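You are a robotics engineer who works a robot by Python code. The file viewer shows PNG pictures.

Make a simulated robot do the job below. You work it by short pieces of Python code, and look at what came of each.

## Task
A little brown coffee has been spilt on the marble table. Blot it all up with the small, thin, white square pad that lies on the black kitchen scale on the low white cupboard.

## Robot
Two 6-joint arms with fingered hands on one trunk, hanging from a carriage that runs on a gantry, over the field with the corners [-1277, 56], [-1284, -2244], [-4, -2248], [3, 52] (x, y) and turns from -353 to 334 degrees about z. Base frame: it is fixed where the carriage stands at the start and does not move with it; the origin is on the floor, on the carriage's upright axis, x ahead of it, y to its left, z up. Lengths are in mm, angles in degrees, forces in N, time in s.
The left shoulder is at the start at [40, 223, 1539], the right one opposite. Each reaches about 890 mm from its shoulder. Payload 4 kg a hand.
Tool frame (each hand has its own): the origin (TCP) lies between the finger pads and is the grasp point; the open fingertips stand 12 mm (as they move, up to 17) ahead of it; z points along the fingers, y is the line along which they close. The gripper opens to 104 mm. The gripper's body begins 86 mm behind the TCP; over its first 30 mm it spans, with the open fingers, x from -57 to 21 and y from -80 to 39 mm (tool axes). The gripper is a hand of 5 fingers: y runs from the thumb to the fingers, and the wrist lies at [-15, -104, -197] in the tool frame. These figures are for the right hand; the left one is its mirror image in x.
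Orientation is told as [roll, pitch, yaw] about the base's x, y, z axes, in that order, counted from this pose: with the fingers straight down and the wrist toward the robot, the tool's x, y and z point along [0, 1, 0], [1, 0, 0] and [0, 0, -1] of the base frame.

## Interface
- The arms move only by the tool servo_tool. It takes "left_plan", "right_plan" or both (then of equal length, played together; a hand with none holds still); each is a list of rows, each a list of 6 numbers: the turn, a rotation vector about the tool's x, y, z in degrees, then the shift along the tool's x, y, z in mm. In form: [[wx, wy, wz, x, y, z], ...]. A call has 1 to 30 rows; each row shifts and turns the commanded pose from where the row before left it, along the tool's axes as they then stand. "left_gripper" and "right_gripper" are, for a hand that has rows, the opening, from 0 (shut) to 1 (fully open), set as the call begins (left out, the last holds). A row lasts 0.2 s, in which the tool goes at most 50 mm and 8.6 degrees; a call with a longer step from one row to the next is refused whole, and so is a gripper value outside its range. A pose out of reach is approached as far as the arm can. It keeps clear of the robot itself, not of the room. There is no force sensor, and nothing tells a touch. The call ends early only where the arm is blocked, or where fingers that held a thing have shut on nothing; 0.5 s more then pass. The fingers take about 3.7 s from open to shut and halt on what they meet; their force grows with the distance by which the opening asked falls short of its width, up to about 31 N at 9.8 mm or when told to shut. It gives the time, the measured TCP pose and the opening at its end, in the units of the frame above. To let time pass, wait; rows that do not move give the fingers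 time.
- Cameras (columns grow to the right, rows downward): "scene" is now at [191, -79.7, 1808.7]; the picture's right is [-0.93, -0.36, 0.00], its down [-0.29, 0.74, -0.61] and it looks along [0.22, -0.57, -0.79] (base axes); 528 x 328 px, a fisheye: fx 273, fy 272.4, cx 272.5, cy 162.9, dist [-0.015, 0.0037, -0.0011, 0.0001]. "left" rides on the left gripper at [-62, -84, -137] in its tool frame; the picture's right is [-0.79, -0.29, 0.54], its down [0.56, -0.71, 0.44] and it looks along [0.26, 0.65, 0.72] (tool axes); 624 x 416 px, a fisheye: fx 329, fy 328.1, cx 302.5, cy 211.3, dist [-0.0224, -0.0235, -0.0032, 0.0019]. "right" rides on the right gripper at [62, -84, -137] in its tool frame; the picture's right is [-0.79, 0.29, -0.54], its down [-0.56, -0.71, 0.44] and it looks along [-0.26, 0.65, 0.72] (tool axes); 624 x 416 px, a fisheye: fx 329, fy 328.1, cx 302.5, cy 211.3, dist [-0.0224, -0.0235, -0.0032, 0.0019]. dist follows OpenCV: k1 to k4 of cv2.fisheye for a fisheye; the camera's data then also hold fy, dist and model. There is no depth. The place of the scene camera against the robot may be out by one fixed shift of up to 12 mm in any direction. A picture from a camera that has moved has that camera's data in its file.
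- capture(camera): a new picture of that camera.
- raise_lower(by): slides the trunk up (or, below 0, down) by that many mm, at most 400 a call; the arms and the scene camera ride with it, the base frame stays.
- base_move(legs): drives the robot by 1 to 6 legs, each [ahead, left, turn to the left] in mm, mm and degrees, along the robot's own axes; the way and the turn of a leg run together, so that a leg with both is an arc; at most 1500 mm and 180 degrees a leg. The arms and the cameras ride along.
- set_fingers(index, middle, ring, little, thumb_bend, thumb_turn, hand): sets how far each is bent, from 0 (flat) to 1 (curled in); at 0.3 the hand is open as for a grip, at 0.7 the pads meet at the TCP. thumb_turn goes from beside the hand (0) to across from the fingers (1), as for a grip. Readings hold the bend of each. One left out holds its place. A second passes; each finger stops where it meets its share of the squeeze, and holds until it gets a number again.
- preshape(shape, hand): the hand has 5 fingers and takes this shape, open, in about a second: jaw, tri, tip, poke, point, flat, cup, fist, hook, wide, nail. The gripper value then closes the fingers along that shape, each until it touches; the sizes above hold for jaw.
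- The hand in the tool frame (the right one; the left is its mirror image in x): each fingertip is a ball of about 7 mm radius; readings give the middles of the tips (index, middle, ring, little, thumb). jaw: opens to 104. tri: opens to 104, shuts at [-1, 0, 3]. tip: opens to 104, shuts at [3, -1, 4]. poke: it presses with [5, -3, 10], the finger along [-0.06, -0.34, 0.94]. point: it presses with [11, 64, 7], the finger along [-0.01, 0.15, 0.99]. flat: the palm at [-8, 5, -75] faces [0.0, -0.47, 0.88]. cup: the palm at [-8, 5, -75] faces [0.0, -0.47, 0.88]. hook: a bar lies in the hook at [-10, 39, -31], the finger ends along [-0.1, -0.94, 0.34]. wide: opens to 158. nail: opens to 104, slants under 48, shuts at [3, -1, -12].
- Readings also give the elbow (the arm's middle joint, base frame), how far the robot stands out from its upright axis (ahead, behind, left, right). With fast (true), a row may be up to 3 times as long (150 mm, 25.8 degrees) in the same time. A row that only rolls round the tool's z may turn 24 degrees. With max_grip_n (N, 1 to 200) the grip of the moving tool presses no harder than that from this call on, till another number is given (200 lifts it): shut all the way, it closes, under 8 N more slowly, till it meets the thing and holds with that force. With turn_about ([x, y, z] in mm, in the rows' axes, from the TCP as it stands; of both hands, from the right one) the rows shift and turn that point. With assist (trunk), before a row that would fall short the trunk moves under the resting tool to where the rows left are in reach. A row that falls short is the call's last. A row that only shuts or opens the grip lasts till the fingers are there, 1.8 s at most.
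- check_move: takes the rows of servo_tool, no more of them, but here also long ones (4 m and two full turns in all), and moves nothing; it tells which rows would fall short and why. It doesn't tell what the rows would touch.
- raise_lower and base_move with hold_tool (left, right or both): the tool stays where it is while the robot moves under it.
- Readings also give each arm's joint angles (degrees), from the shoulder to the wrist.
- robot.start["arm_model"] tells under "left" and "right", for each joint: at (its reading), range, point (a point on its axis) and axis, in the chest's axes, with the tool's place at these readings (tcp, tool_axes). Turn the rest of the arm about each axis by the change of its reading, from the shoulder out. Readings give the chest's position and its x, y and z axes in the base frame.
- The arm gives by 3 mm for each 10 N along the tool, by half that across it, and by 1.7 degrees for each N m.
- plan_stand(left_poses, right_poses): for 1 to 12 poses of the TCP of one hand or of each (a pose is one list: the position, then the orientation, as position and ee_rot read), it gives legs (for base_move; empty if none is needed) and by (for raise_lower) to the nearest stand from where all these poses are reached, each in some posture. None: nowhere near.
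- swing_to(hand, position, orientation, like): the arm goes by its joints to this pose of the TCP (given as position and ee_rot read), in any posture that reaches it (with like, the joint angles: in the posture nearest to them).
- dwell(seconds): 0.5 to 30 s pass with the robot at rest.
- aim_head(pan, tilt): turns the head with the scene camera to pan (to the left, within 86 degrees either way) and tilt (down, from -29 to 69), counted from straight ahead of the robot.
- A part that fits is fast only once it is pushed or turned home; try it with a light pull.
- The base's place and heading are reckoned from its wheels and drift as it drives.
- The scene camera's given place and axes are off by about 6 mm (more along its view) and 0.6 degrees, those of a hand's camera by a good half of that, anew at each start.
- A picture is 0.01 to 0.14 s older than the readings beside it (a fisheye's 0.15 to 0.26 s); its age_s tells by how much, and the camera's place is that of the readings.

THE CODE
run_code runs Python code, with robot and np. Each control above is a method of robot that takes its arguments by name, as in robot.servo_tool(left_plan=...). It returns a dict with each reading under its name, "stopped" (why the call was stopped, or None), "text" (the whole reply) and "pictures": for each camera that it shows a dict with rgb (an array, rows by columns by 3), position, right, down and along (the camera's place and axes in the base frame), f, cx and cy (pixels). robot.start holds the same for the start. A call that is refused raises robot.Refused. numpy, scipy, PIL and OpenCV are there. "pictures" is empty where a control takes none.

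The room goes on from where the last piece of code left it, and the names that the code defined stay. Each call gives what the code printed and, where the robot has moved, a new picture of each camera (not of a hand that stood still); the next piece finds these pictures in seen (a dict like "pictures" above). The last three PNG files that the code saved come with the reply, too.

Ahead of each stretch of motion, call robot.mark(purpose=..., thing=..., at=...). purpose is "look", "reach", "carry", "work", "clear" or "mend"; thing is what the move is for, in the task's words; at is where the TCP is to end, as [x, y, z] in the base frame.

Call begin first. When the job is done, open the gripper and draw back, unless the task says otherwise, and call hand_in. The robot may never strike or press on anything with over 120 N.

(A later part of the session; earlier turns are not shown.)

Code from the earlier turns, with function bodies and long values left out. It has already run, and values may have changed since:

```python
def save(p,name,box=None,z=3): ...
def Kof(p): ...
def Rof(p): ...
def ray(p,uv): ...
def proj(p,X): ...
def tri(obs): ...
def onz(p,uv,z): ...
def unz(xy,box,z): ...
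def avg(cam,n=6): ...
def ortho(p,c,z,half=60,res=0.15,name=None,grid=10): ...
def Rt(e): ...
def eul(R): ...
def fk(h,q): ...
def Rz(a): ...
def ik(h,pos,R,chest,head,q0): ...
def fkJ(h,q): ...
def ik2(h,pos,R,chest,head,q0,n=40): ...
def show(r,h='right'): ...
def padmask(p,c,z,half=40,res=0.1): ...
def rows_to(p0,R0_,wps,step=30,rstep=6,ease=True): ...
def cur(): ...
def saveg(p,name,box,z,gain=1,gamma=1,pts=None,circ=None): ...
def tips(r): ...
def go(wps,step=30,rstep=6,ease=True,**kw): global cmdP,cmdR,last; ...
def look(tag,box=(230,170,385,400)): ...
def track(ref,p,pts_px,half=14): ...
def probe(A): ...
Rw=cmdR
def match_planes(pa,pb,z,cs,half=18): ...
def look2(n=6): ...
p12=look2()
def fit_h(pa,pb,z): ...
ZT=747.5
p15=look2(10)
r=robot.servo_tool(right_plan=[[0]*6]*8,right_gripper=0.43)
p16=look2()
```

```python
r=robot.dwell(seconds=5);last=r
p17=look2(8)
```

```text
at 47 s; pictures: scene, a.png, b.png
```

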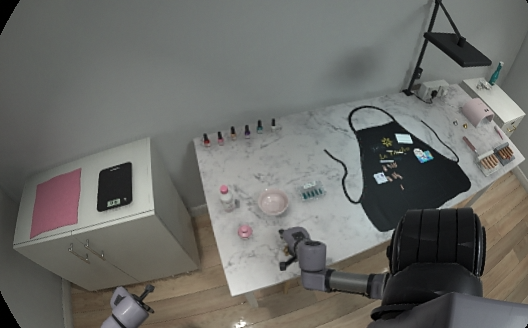

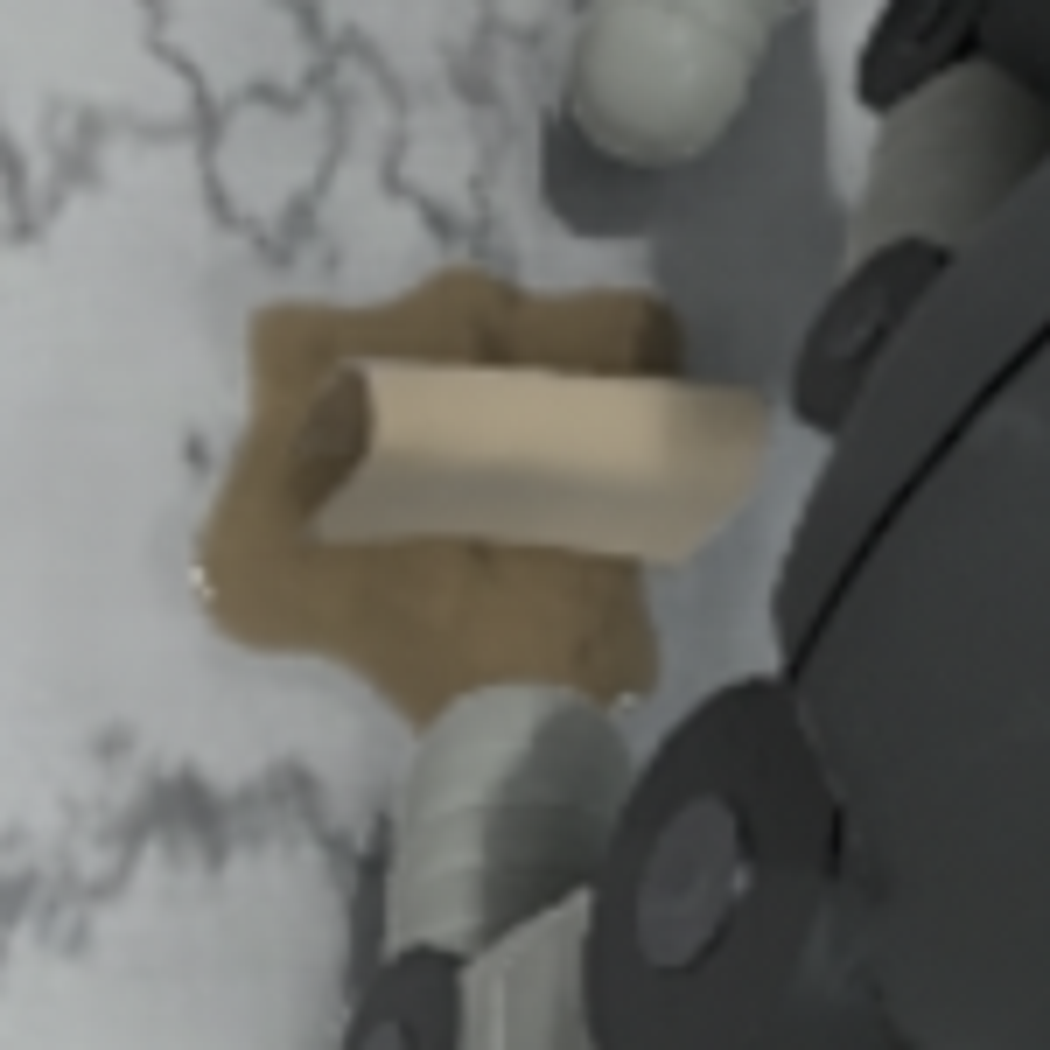

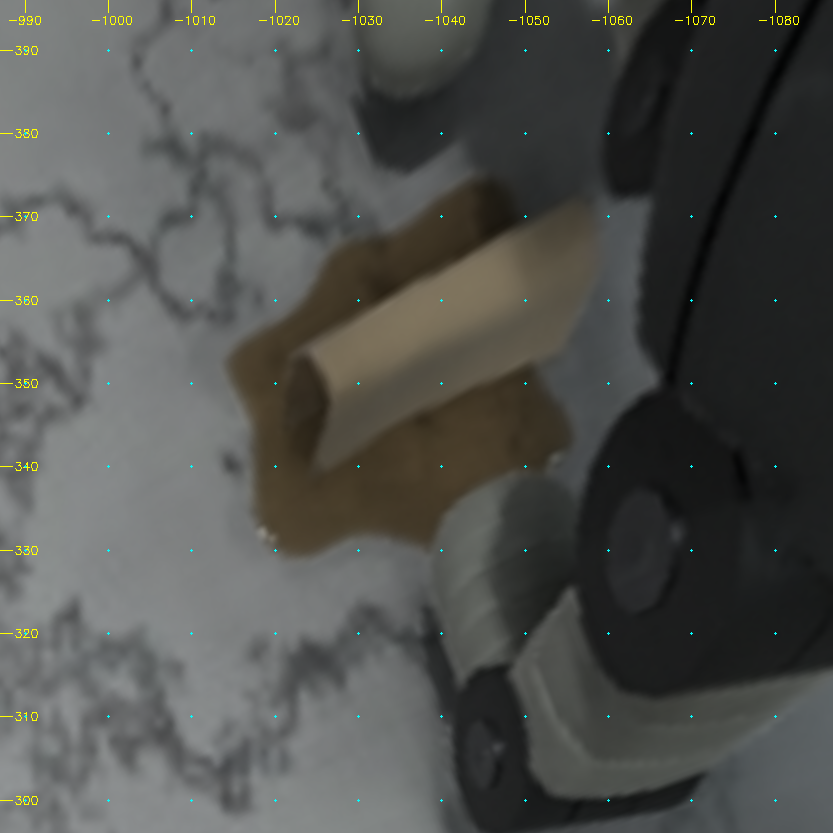

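```python
r=robot.dwell(seconds=8);last=r
p18=look2(8)
def col(p,u,v,h=2): return p['rgb'][v-h:v+h+1,u-h:u+h+1].reshape(-1,3).mean(0)
for p in (p12,p16,p17,p18):
    w=col(p,240,300);print('film',col(p,267,266)/w,col(p,263,298)/w,col(p,295,303)/w,'pad',col(p,300,274)/w)
```

```text
film [0.45 0.31 0.15] [0.81 0.81 0.8 ] [0.4  0.4  0.37] pad [0.98 1.02 1.01]
film [0.52 0.42 0.28] [0.54 0.44 0.29] [0.54 0.43 0.27] pad [1.03 0.99 0.88]
film [0.54 0.45 0.32] [0.57 0.48 0.34] [0.57 0.47 0.33] pad [1.   0.9  0.72]
film [0.63 0.54 0.42] [0.77 0.69 0.58] [0.66 0.57 0.43] pad [0.96 0.86 0.7 ]
at 55 s; pictures: scene, a.png, b.png
```

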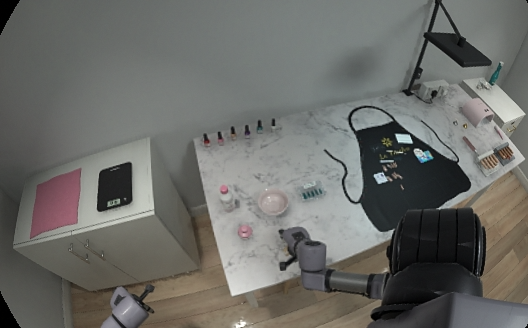

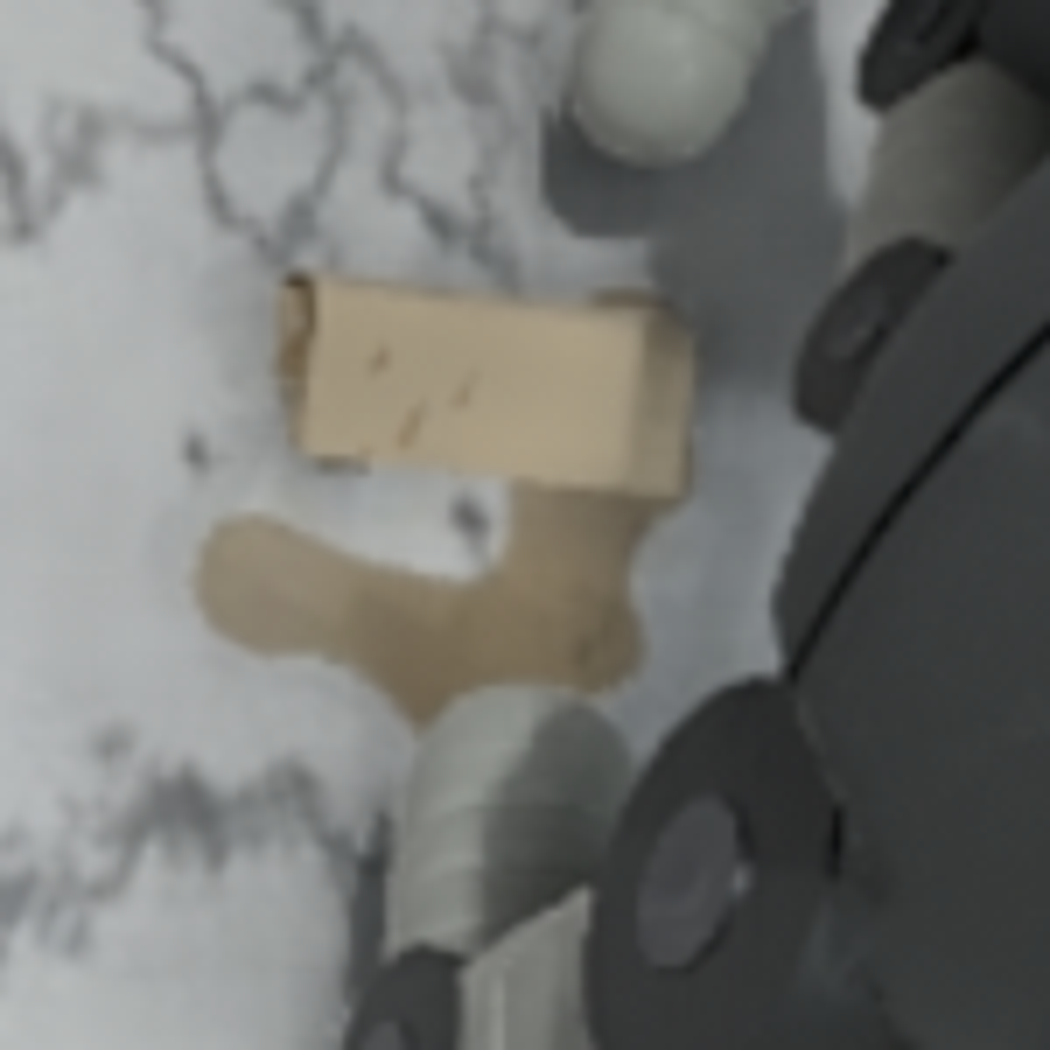

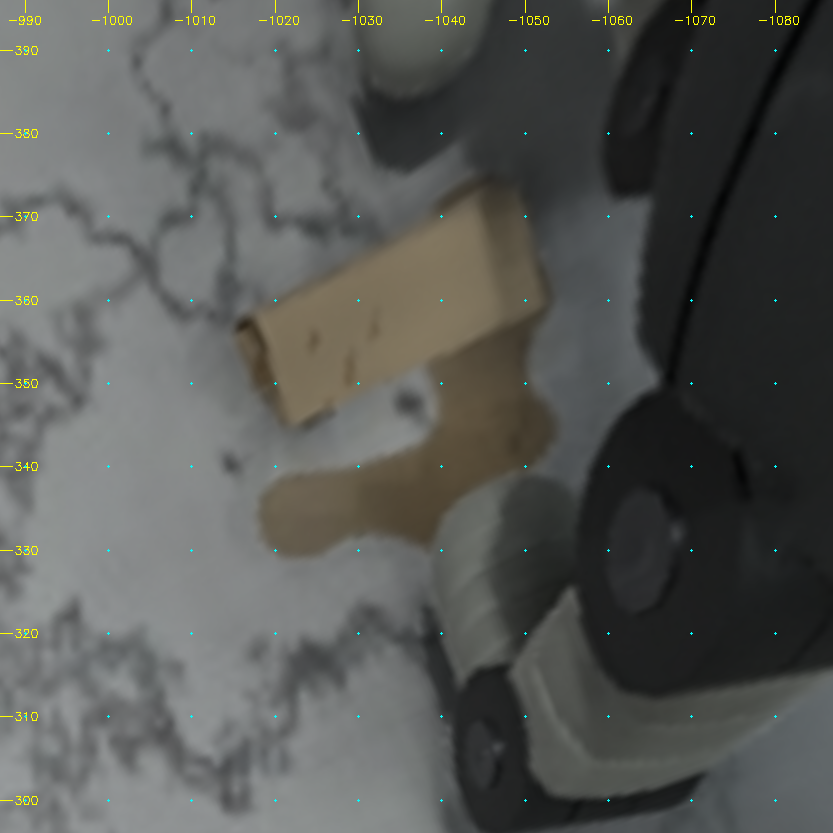

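```python
r=robot.dwell(seconds=6);last=r
p19=look2(8)
for p in (p18,p19):
    w=col(p,240,300);print('film',col(p,263,298)/w,col(p,295,303)/w,'pad',col(p,300,274)/w)
```

```text
film [0.77 0.69 0.58] [0.66 0.57 0.43] pad [0.96 0.86 0.7 ]
film [0.79 0.71 0.6 ] [0.67 0.58 0.45] pad [0.96 0.86 0.69]
at 61 s; pictures: scene, a.png, b.png
```

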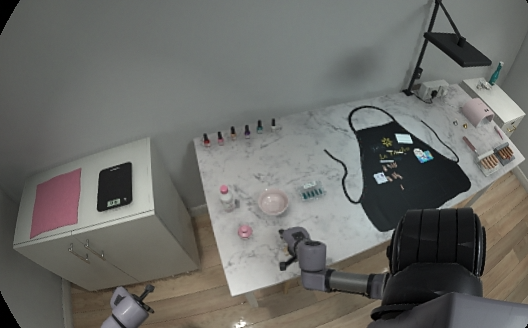

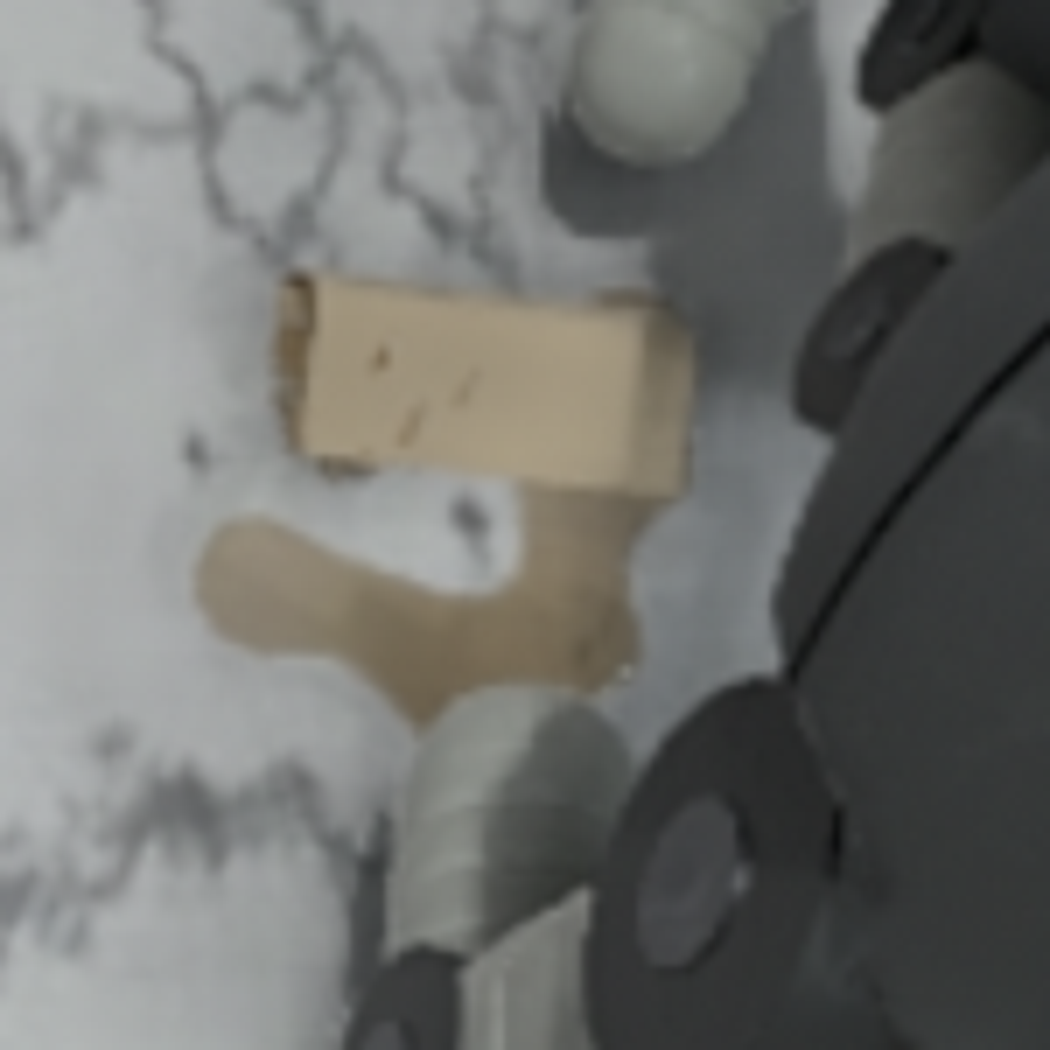

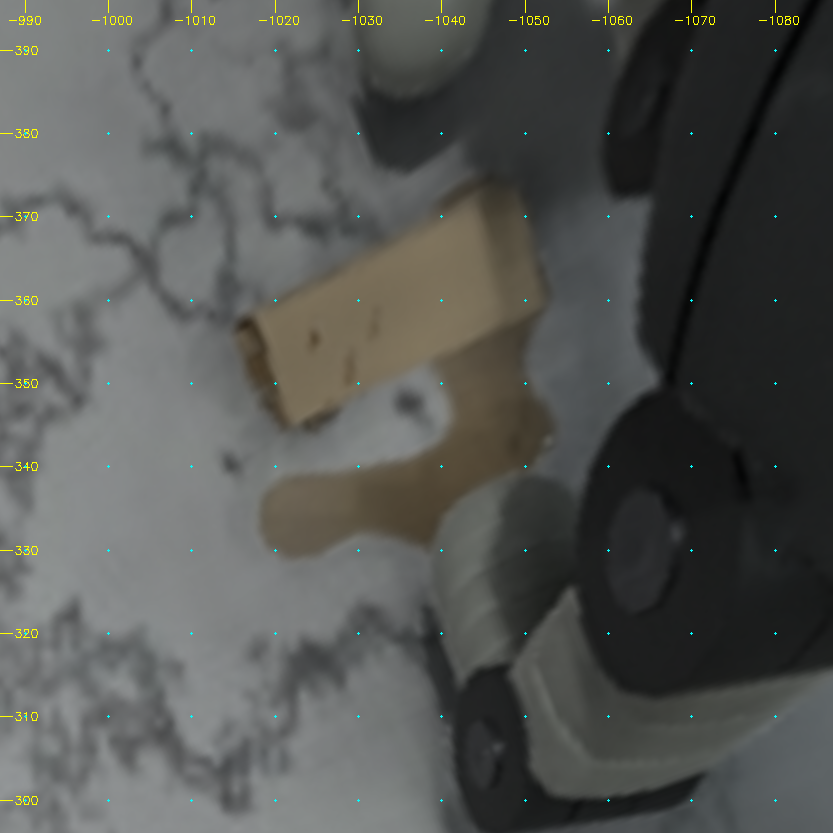

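```python
robot.mark(purpose='reach',thing='white square pad lying on the spill',at=[359,-1036,765])
r=go([([358.5,-1035.5,780],Rw)],step=10)
r=robot.preshape(shape='poke',hand='right');last=r;show(r)
p20=look2(8);r20=r
T=tips(last);saveg(p20,'c.png',(200,180,400,380),5,1.15,0.8,pts=[T[0],T[4]],circ=[(T[0],7)])
```

```text
t 61.9 stopped None
   right_position [357.6, -1037.1, 780.4]
   right_ee_rot [0.0, 0.3, 0.4]
   right_grip_width 42.5
   right_bend [0.62, 0.93, 0.95, 0.96, 0.4, 1.0]
   right_fingertips [[9.9, 28.4, -11.3], [-10.0, -4.0, -47.8], [-25.6, -6.2, -56.5], [-41.7, -9.8, -61.8], [-0.2, -30.2, -12.7]]
   right_joint angles [-32.4, 13.0, 0.0, 100.9, -26.0, -50.3, 72.1]
   robot x, y, heading [-121.2, -965.2, 49.8]
   chest position [-121.7, -968.2, 1384.0]
   cmd [  358.5 -1035.5   780. ] err [-0.9 -1.6  0.4]
t 63.5 stopped None
   right_position [357.2, -1036.9, 780.4]
   right_ee_rot [0.0, 0.2, 0.4]
   right_grip_width 0.2
   right_bend [0.71, 0.92, 0.92, 0.92, 1.0, 0.88]
   right_fingertips [[4.4, -1.3, 3.0], [-10.0, -2.8, -45.9], [-26.0, -7.1, -50.0], [-42.0, -9.1, -56.7], [16.1, 0.7, -35.5]]
   right_joint angles [-32.4, 12.9, 0.0, 100.9, -26.1, -50.2, 72.1]
   robot x, y, heading [-121.2, -965.2, 49.8]
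   chest position [-121.7, -968.1, 1384.0]
at 64 s; pictures: scene, right, a.png, b.png, c.png
```

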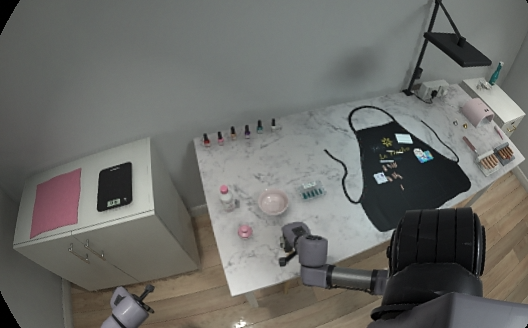

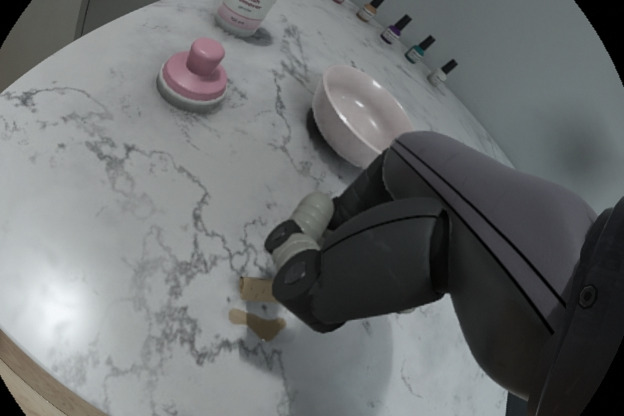

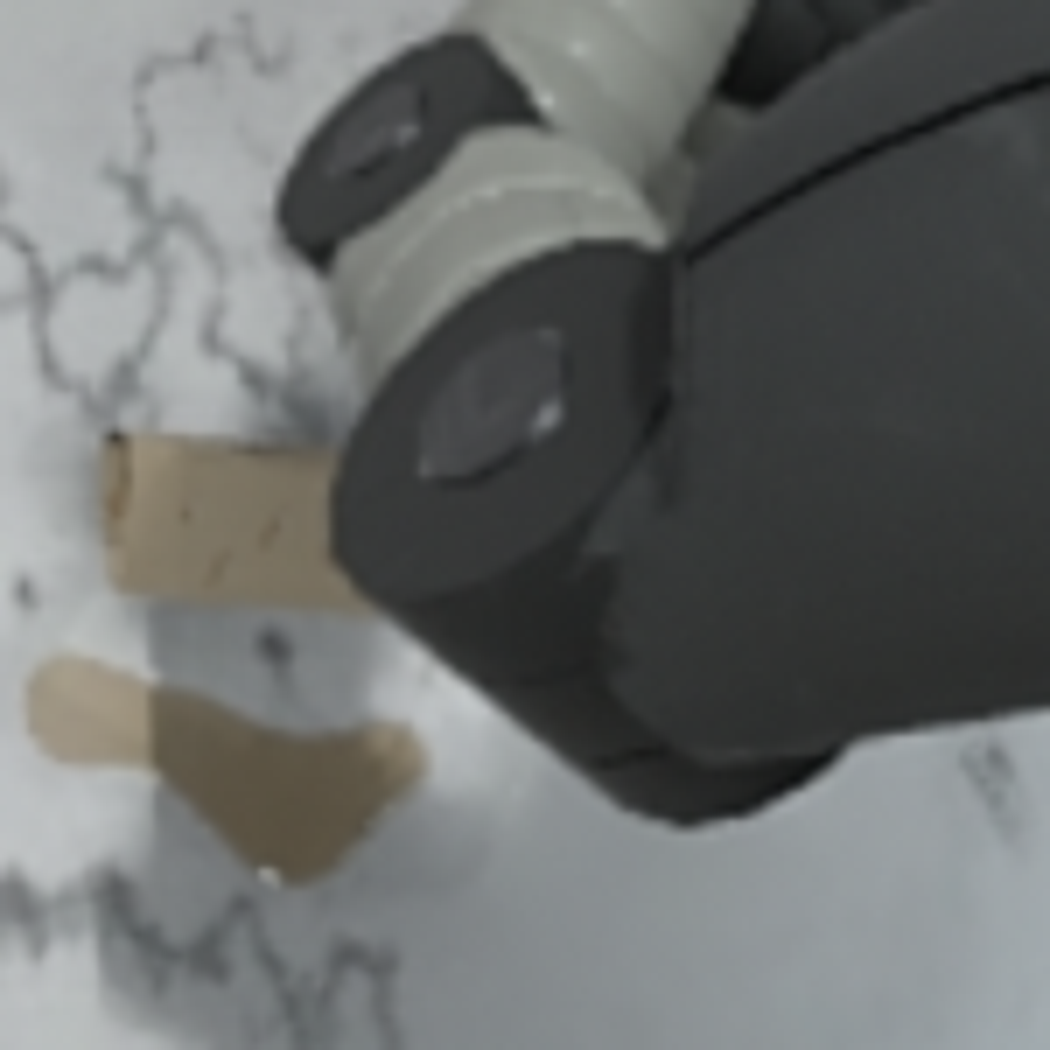

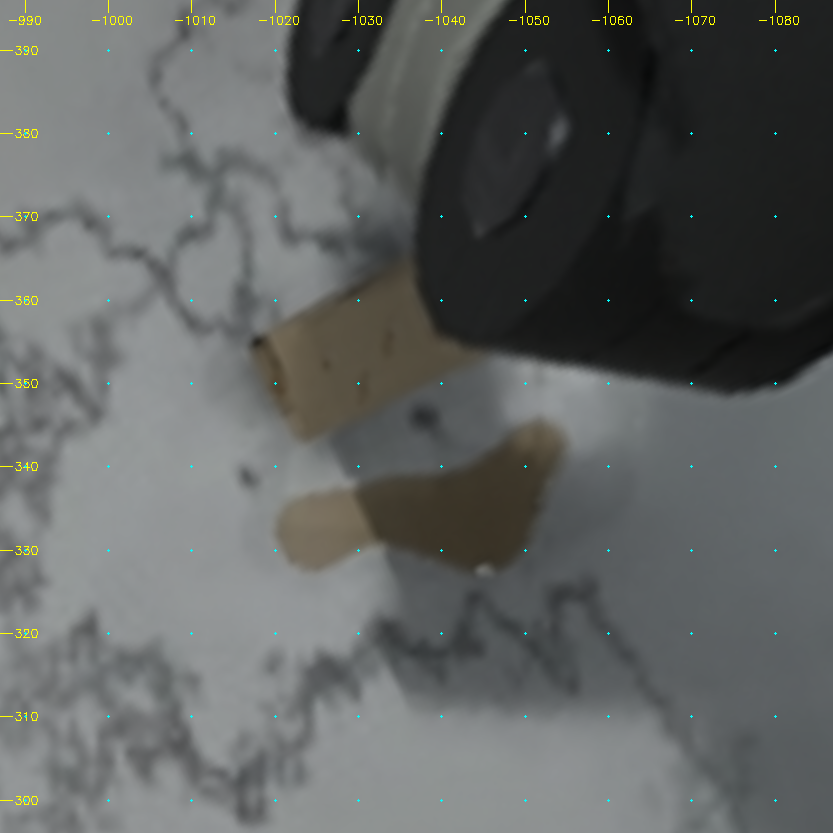

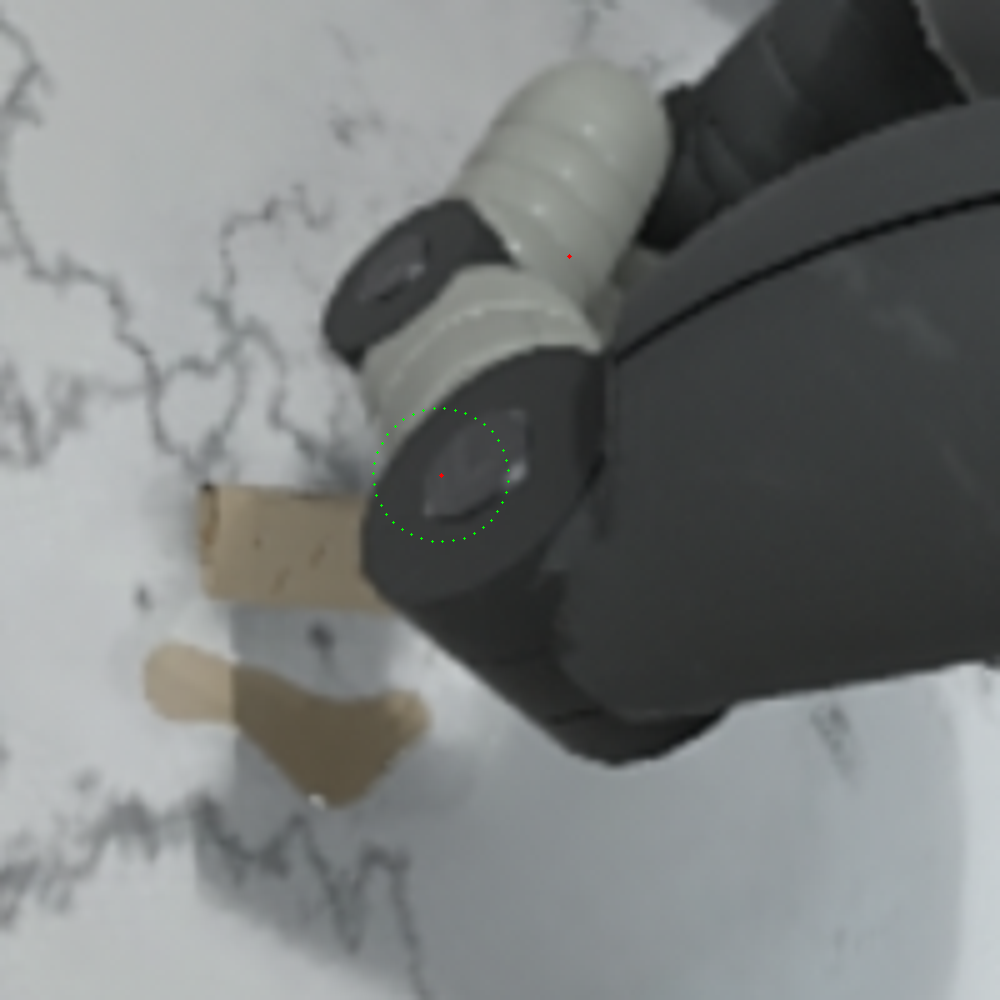

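```python
r=go([([358,-1034.5,763.5],Rw)],step=6)
p21=look2(8);r21=r
saveg(avg('scene',8),'c.png',(255,210,335,290),12,1.15,0.8)
```

```text
t 64.9 stopped None
   right_position [357.3, -1035.8, 763.7]
   right_ee_rot [0.0, 0.3, 0.4]
   right_grip_width 0.2
   right_bend [0.71, 0.93, 0.95, 0.96, 1.0, 1.0]
   right_fingertips [[4.7, 0.5, 2.9], [-10.2, -3.2, -46.8], [-26.1, -6.7, -54.6], [-41.9, -10.0, -62.0], [6.6, -3.5, -41.0]]
   right_joint angles [-31.1, 12.1, 0.0, 96.9, -27.5, -47.6, 73.2]
   robot x, y, heading [-121.2, -965.2, 49.8]
   chest position [-121.7, -968.1, 1384.0]
   cmd [  358.  -1034.5   763.5] err [-0.7 -1.3  0.2]
at 65 s; pictures: scene, right, a.png, b.png, c.png
```

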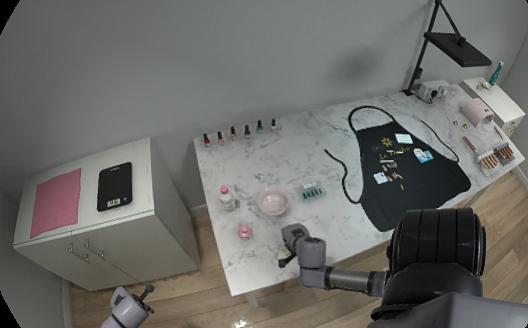

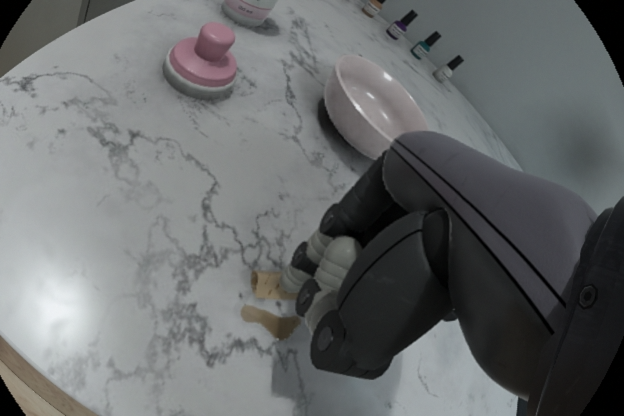

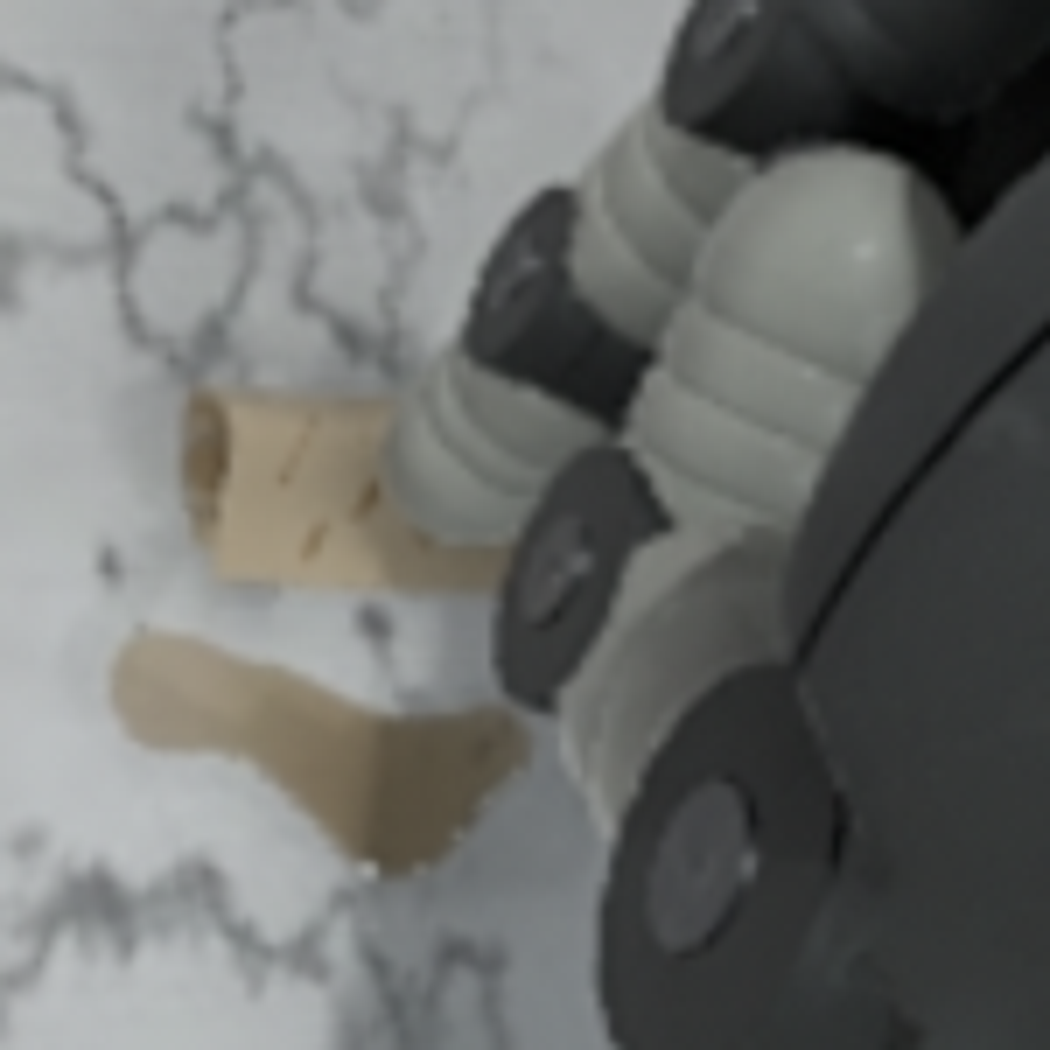

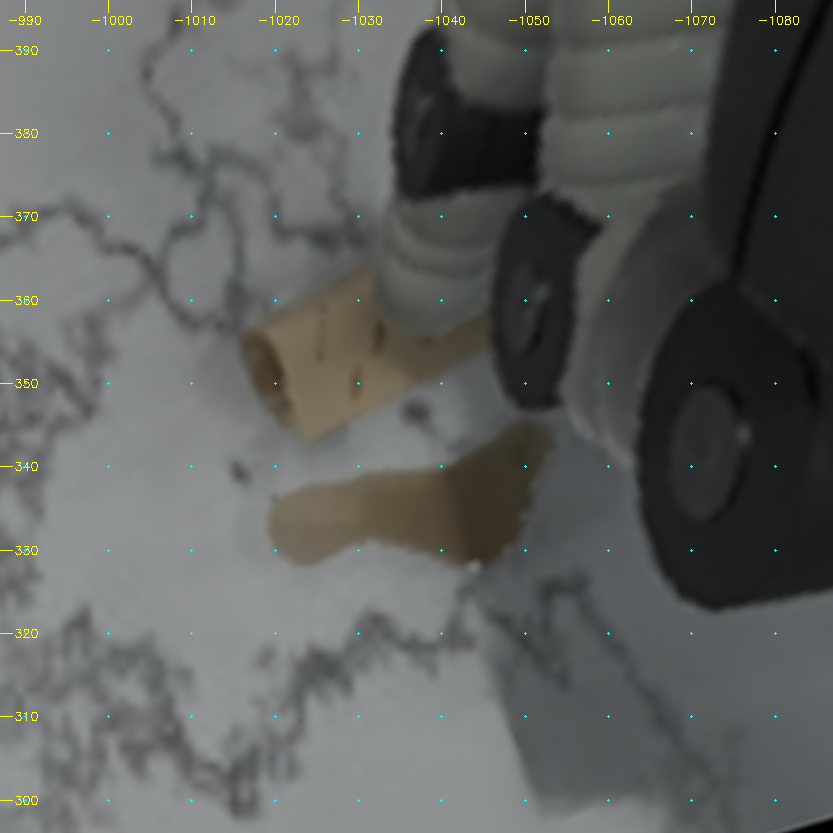

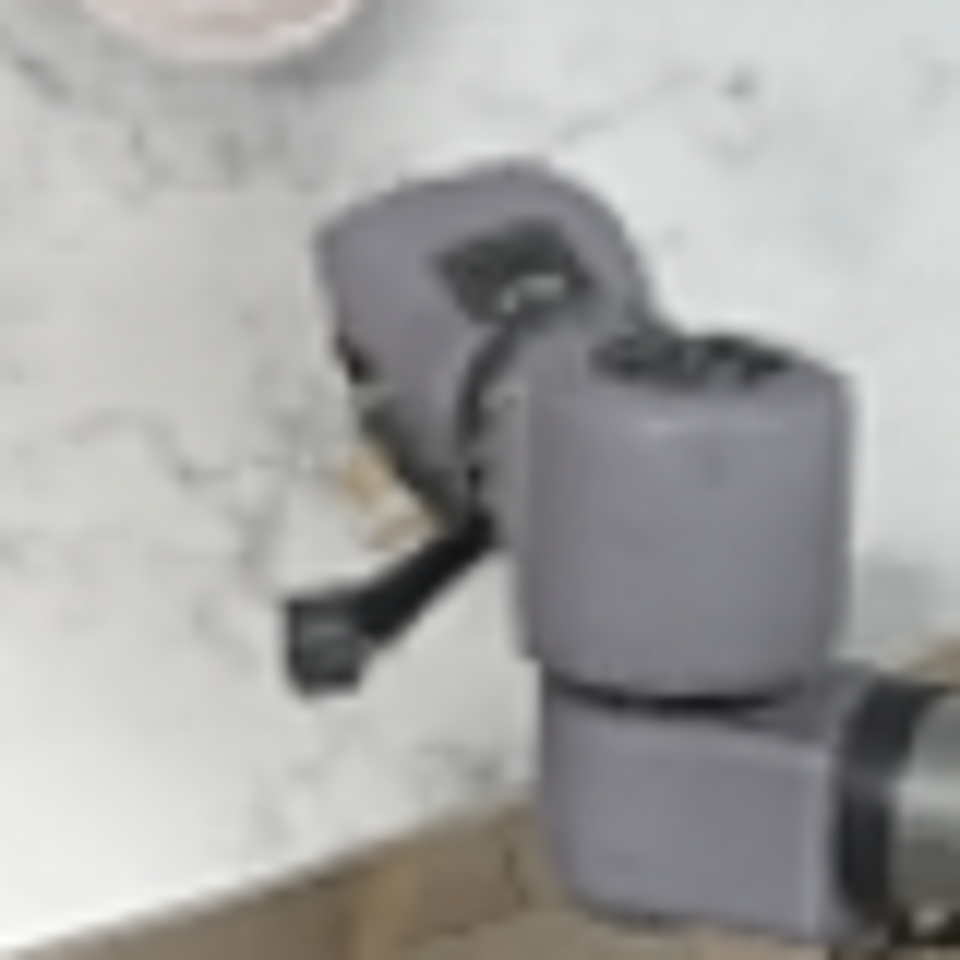

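```python
robot.mark(purpose='work',thing='blot the rest of the coffee with the pad',at=[334,-1037,762])
r=go([([358,-1034.5,761.7],Rw),([346,-1035.5,761.7],Rw)],step=1.8,ease=False)
p22=look2(6)
```

```text
t 66.9 stopped None
   right_position [344.9, -1036.2, 762.3]
   right_ee_rot [0.0, 0.3, 0.4]
   right_grip_width 0.2
   right_bend [0.71, 0.93, 0.95, 0.96, 1.0, 1.0]
   right_fingertips [[4.7, 0.5, 2.9], [-10.2, -3.2, -46.8], [-26.1, -6.7, -54.6], [-41.9, -10.0, -62.0], [6.6, -3.5, -41.0]]
   right_joint angles [-32.2, 10.8, 0.0, 97.4, -29.3, -47.1, 73.7]
   robot x, y, heading [-121.2, -965.2, 49.8]
   chest position [-121.8, -968.2, 1384.0]
   cmd [  346.  -1035.5   761.7] err [-1.1 -0.7  0.6]
at 67 s; pictures: scene, right, a.png, b.png
```

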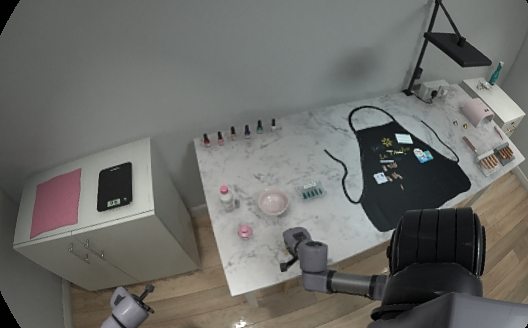

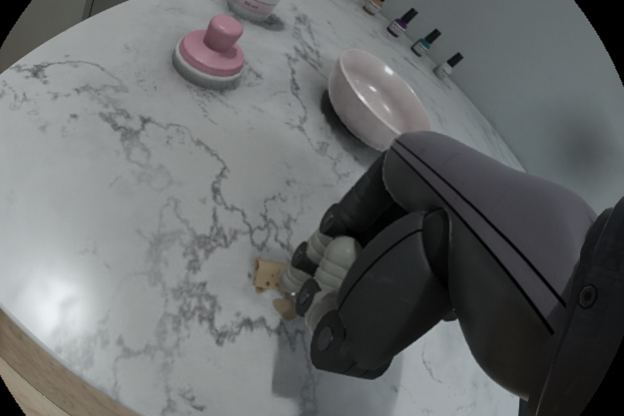

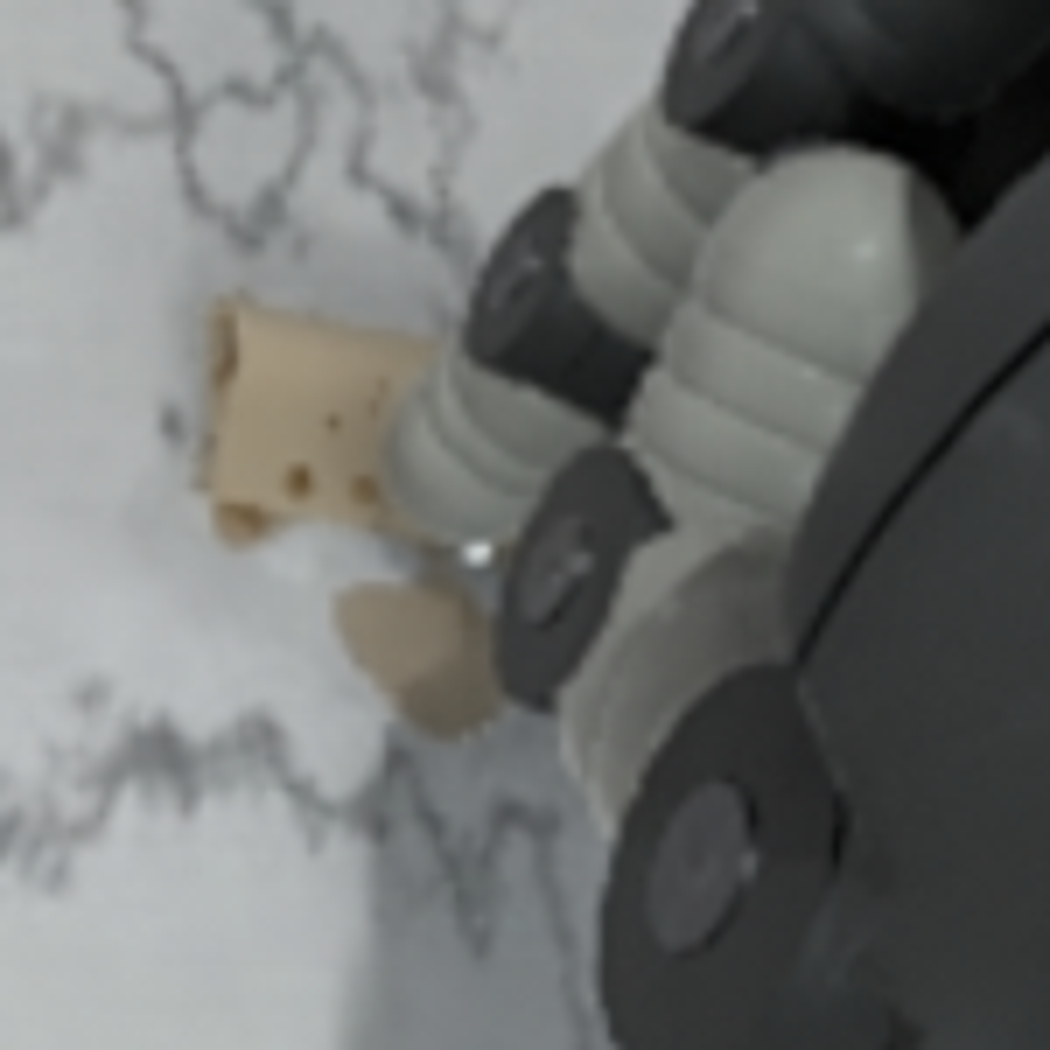

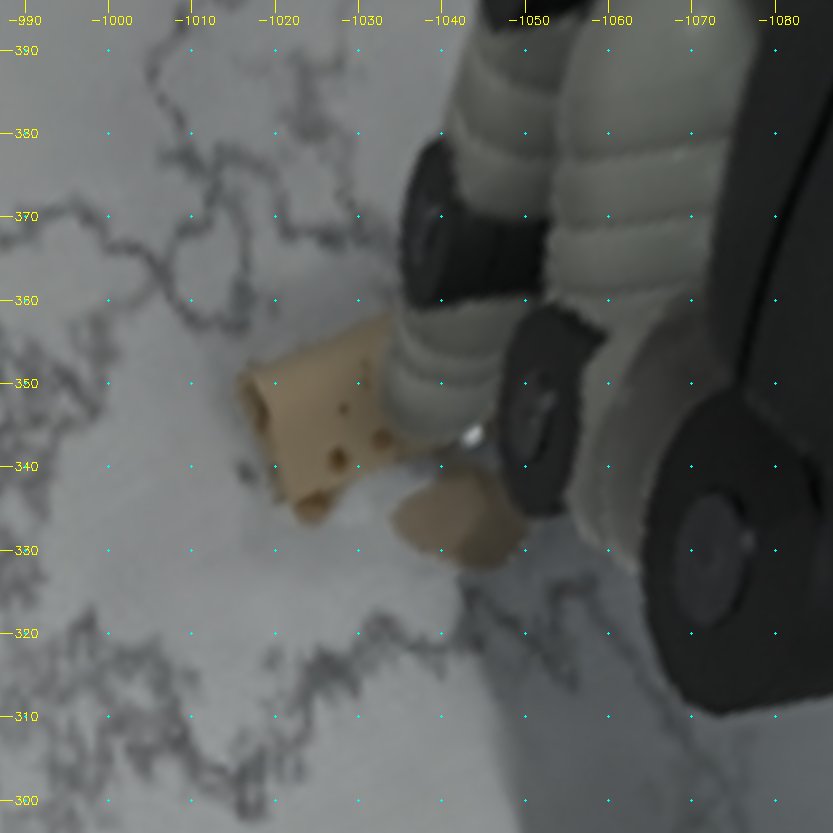

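```python
r=go([([345.5,-1035.7,761.0],Rw),([332,-1040,761.0],Rw)],step=1.6,ease=False)
r=robot.dwell(seconds=2);last=r
p23=look2(6)
```

```text
t 69.1 stopped None
   right_position [333.3, -1039.7, 763.3]
   right_ee_rot [0.0, 0.2, 0.4]
   right_grip_width 0.2
   right_bend [0.71, 0.93, 0.95, 0.96, 1.0, 1.0]
   right_fingertips [[4.7, 0.5, 2.9], [-10.2, -3.2, -46.8], [-26.1, -6.7, -54.6], [-41.9, -10.0, -62.0], [6.6, -3.5, -41.0]]
   right_joint angles [-33.9, 9.6, 0.0, 98.3, -30.9, -46.5, 74.4]
   robot x, y, heading [-121.2, -965.2, 49.8]
   chest position [-121.8, -968.2, 1384.0]
   cmd [  332. -1040.   761.] err [1.3 0.3 2.3]
at 71 s; pictures: scene, right, a.png, b.png
```

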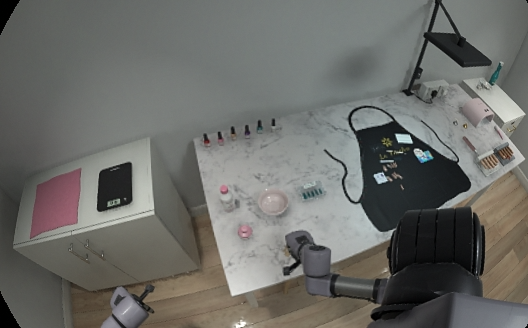

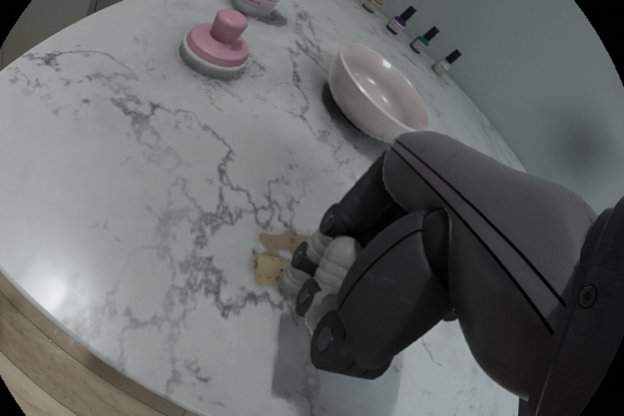

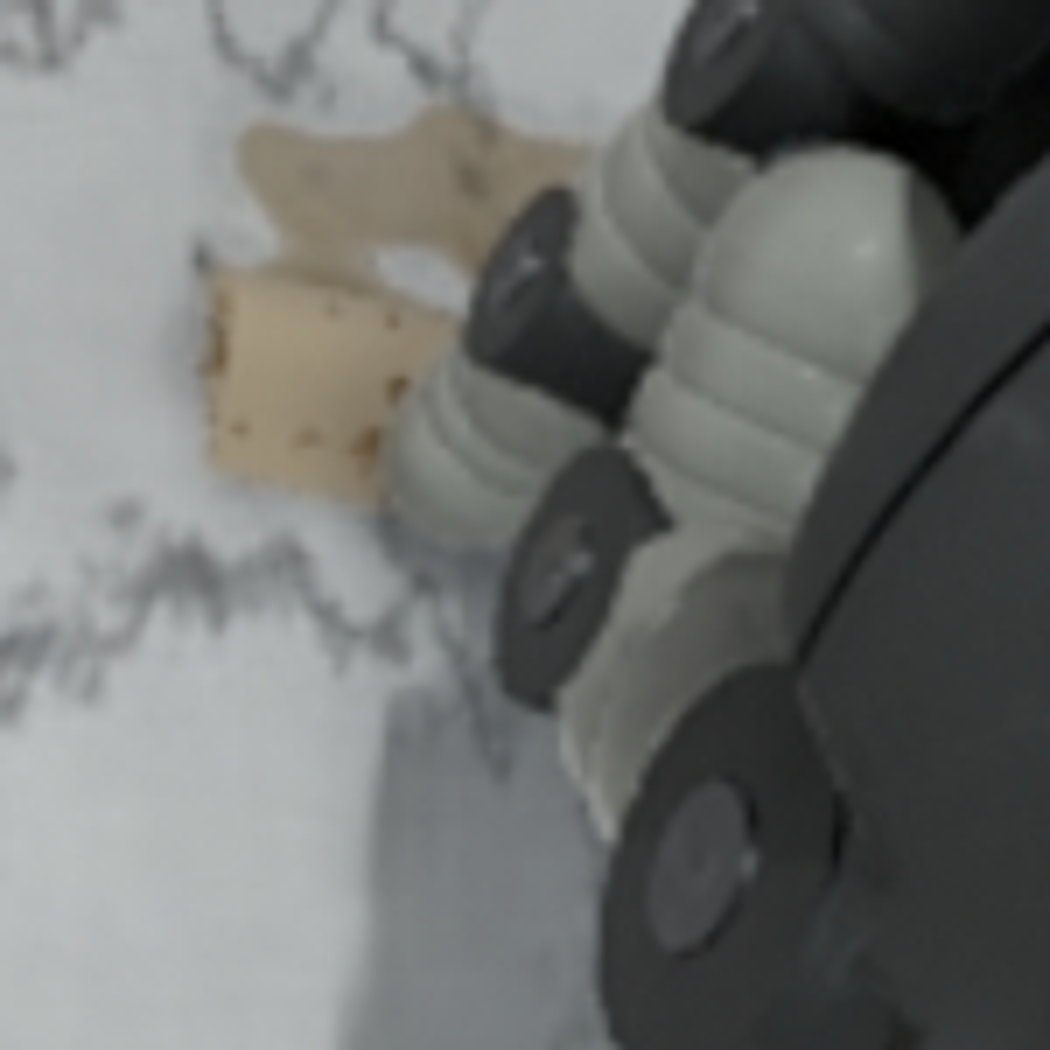

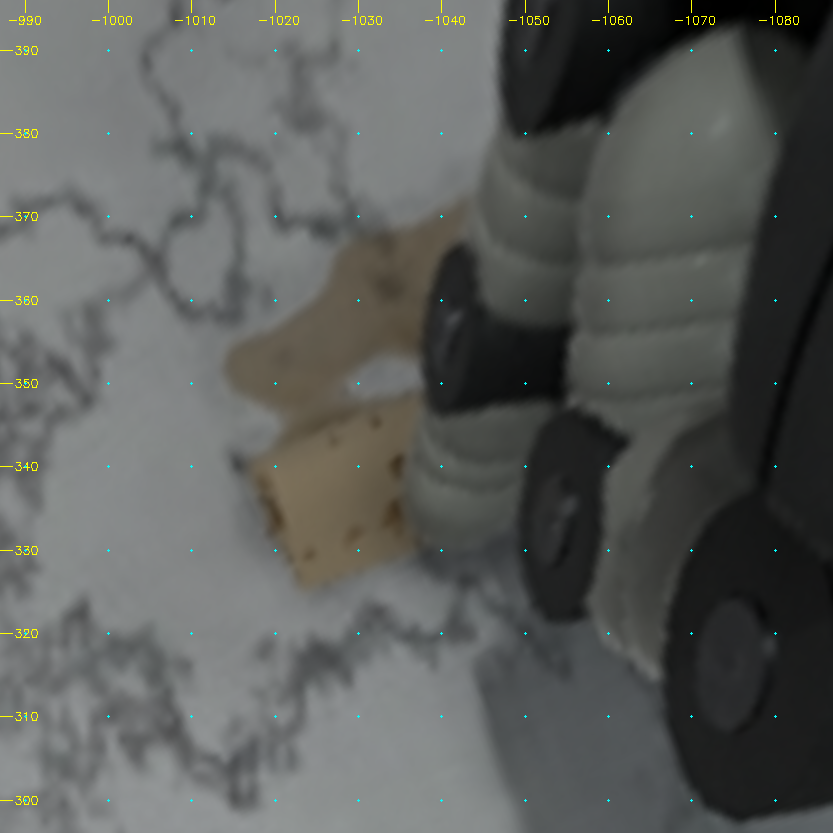

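```python
r=go([([333,-1039.5,775],Rw)],step=6)
p24=avg('right',4);_=ortho(p24,(346,-1037),ZT,half=50,res=0.12,name='c.png',grid=10)
r=robot.dwell(seconds=5);last=r
p25=look2(6)
```

```text
t 72.3 stopped None
   right_position [333.3, -1040.4, 775.1]
   right_ee_rot [0.0, 0.3, 0.4]
   right_grip_width 0.2
   right_bend [0.71, 0.93, 0.95, 0.96, 1.0, 1.0]
   right_fingertips [[4.7, 0.5, 2.9], [-10.2, -3.2, -46.8], [-26.1, -6.7, -54.6], [-41.9, -10.0, -62.0], [6.6, -3.5, -41.0]]
   right_joint angles [-34.8, 10.1, 0.0, 101.3, -29.6, -48.5, 73.2]
   robot x, y, heading [-121.2, -965.2, 49.8]
   chest position [-121.7, -968.1, 1384.1]
   cmd [  333.  -1039.5   775. ] err [ 0.3 -0.9  0.1]
at 77 s; pictures: scene, right, c.png, a.png, b.png
```

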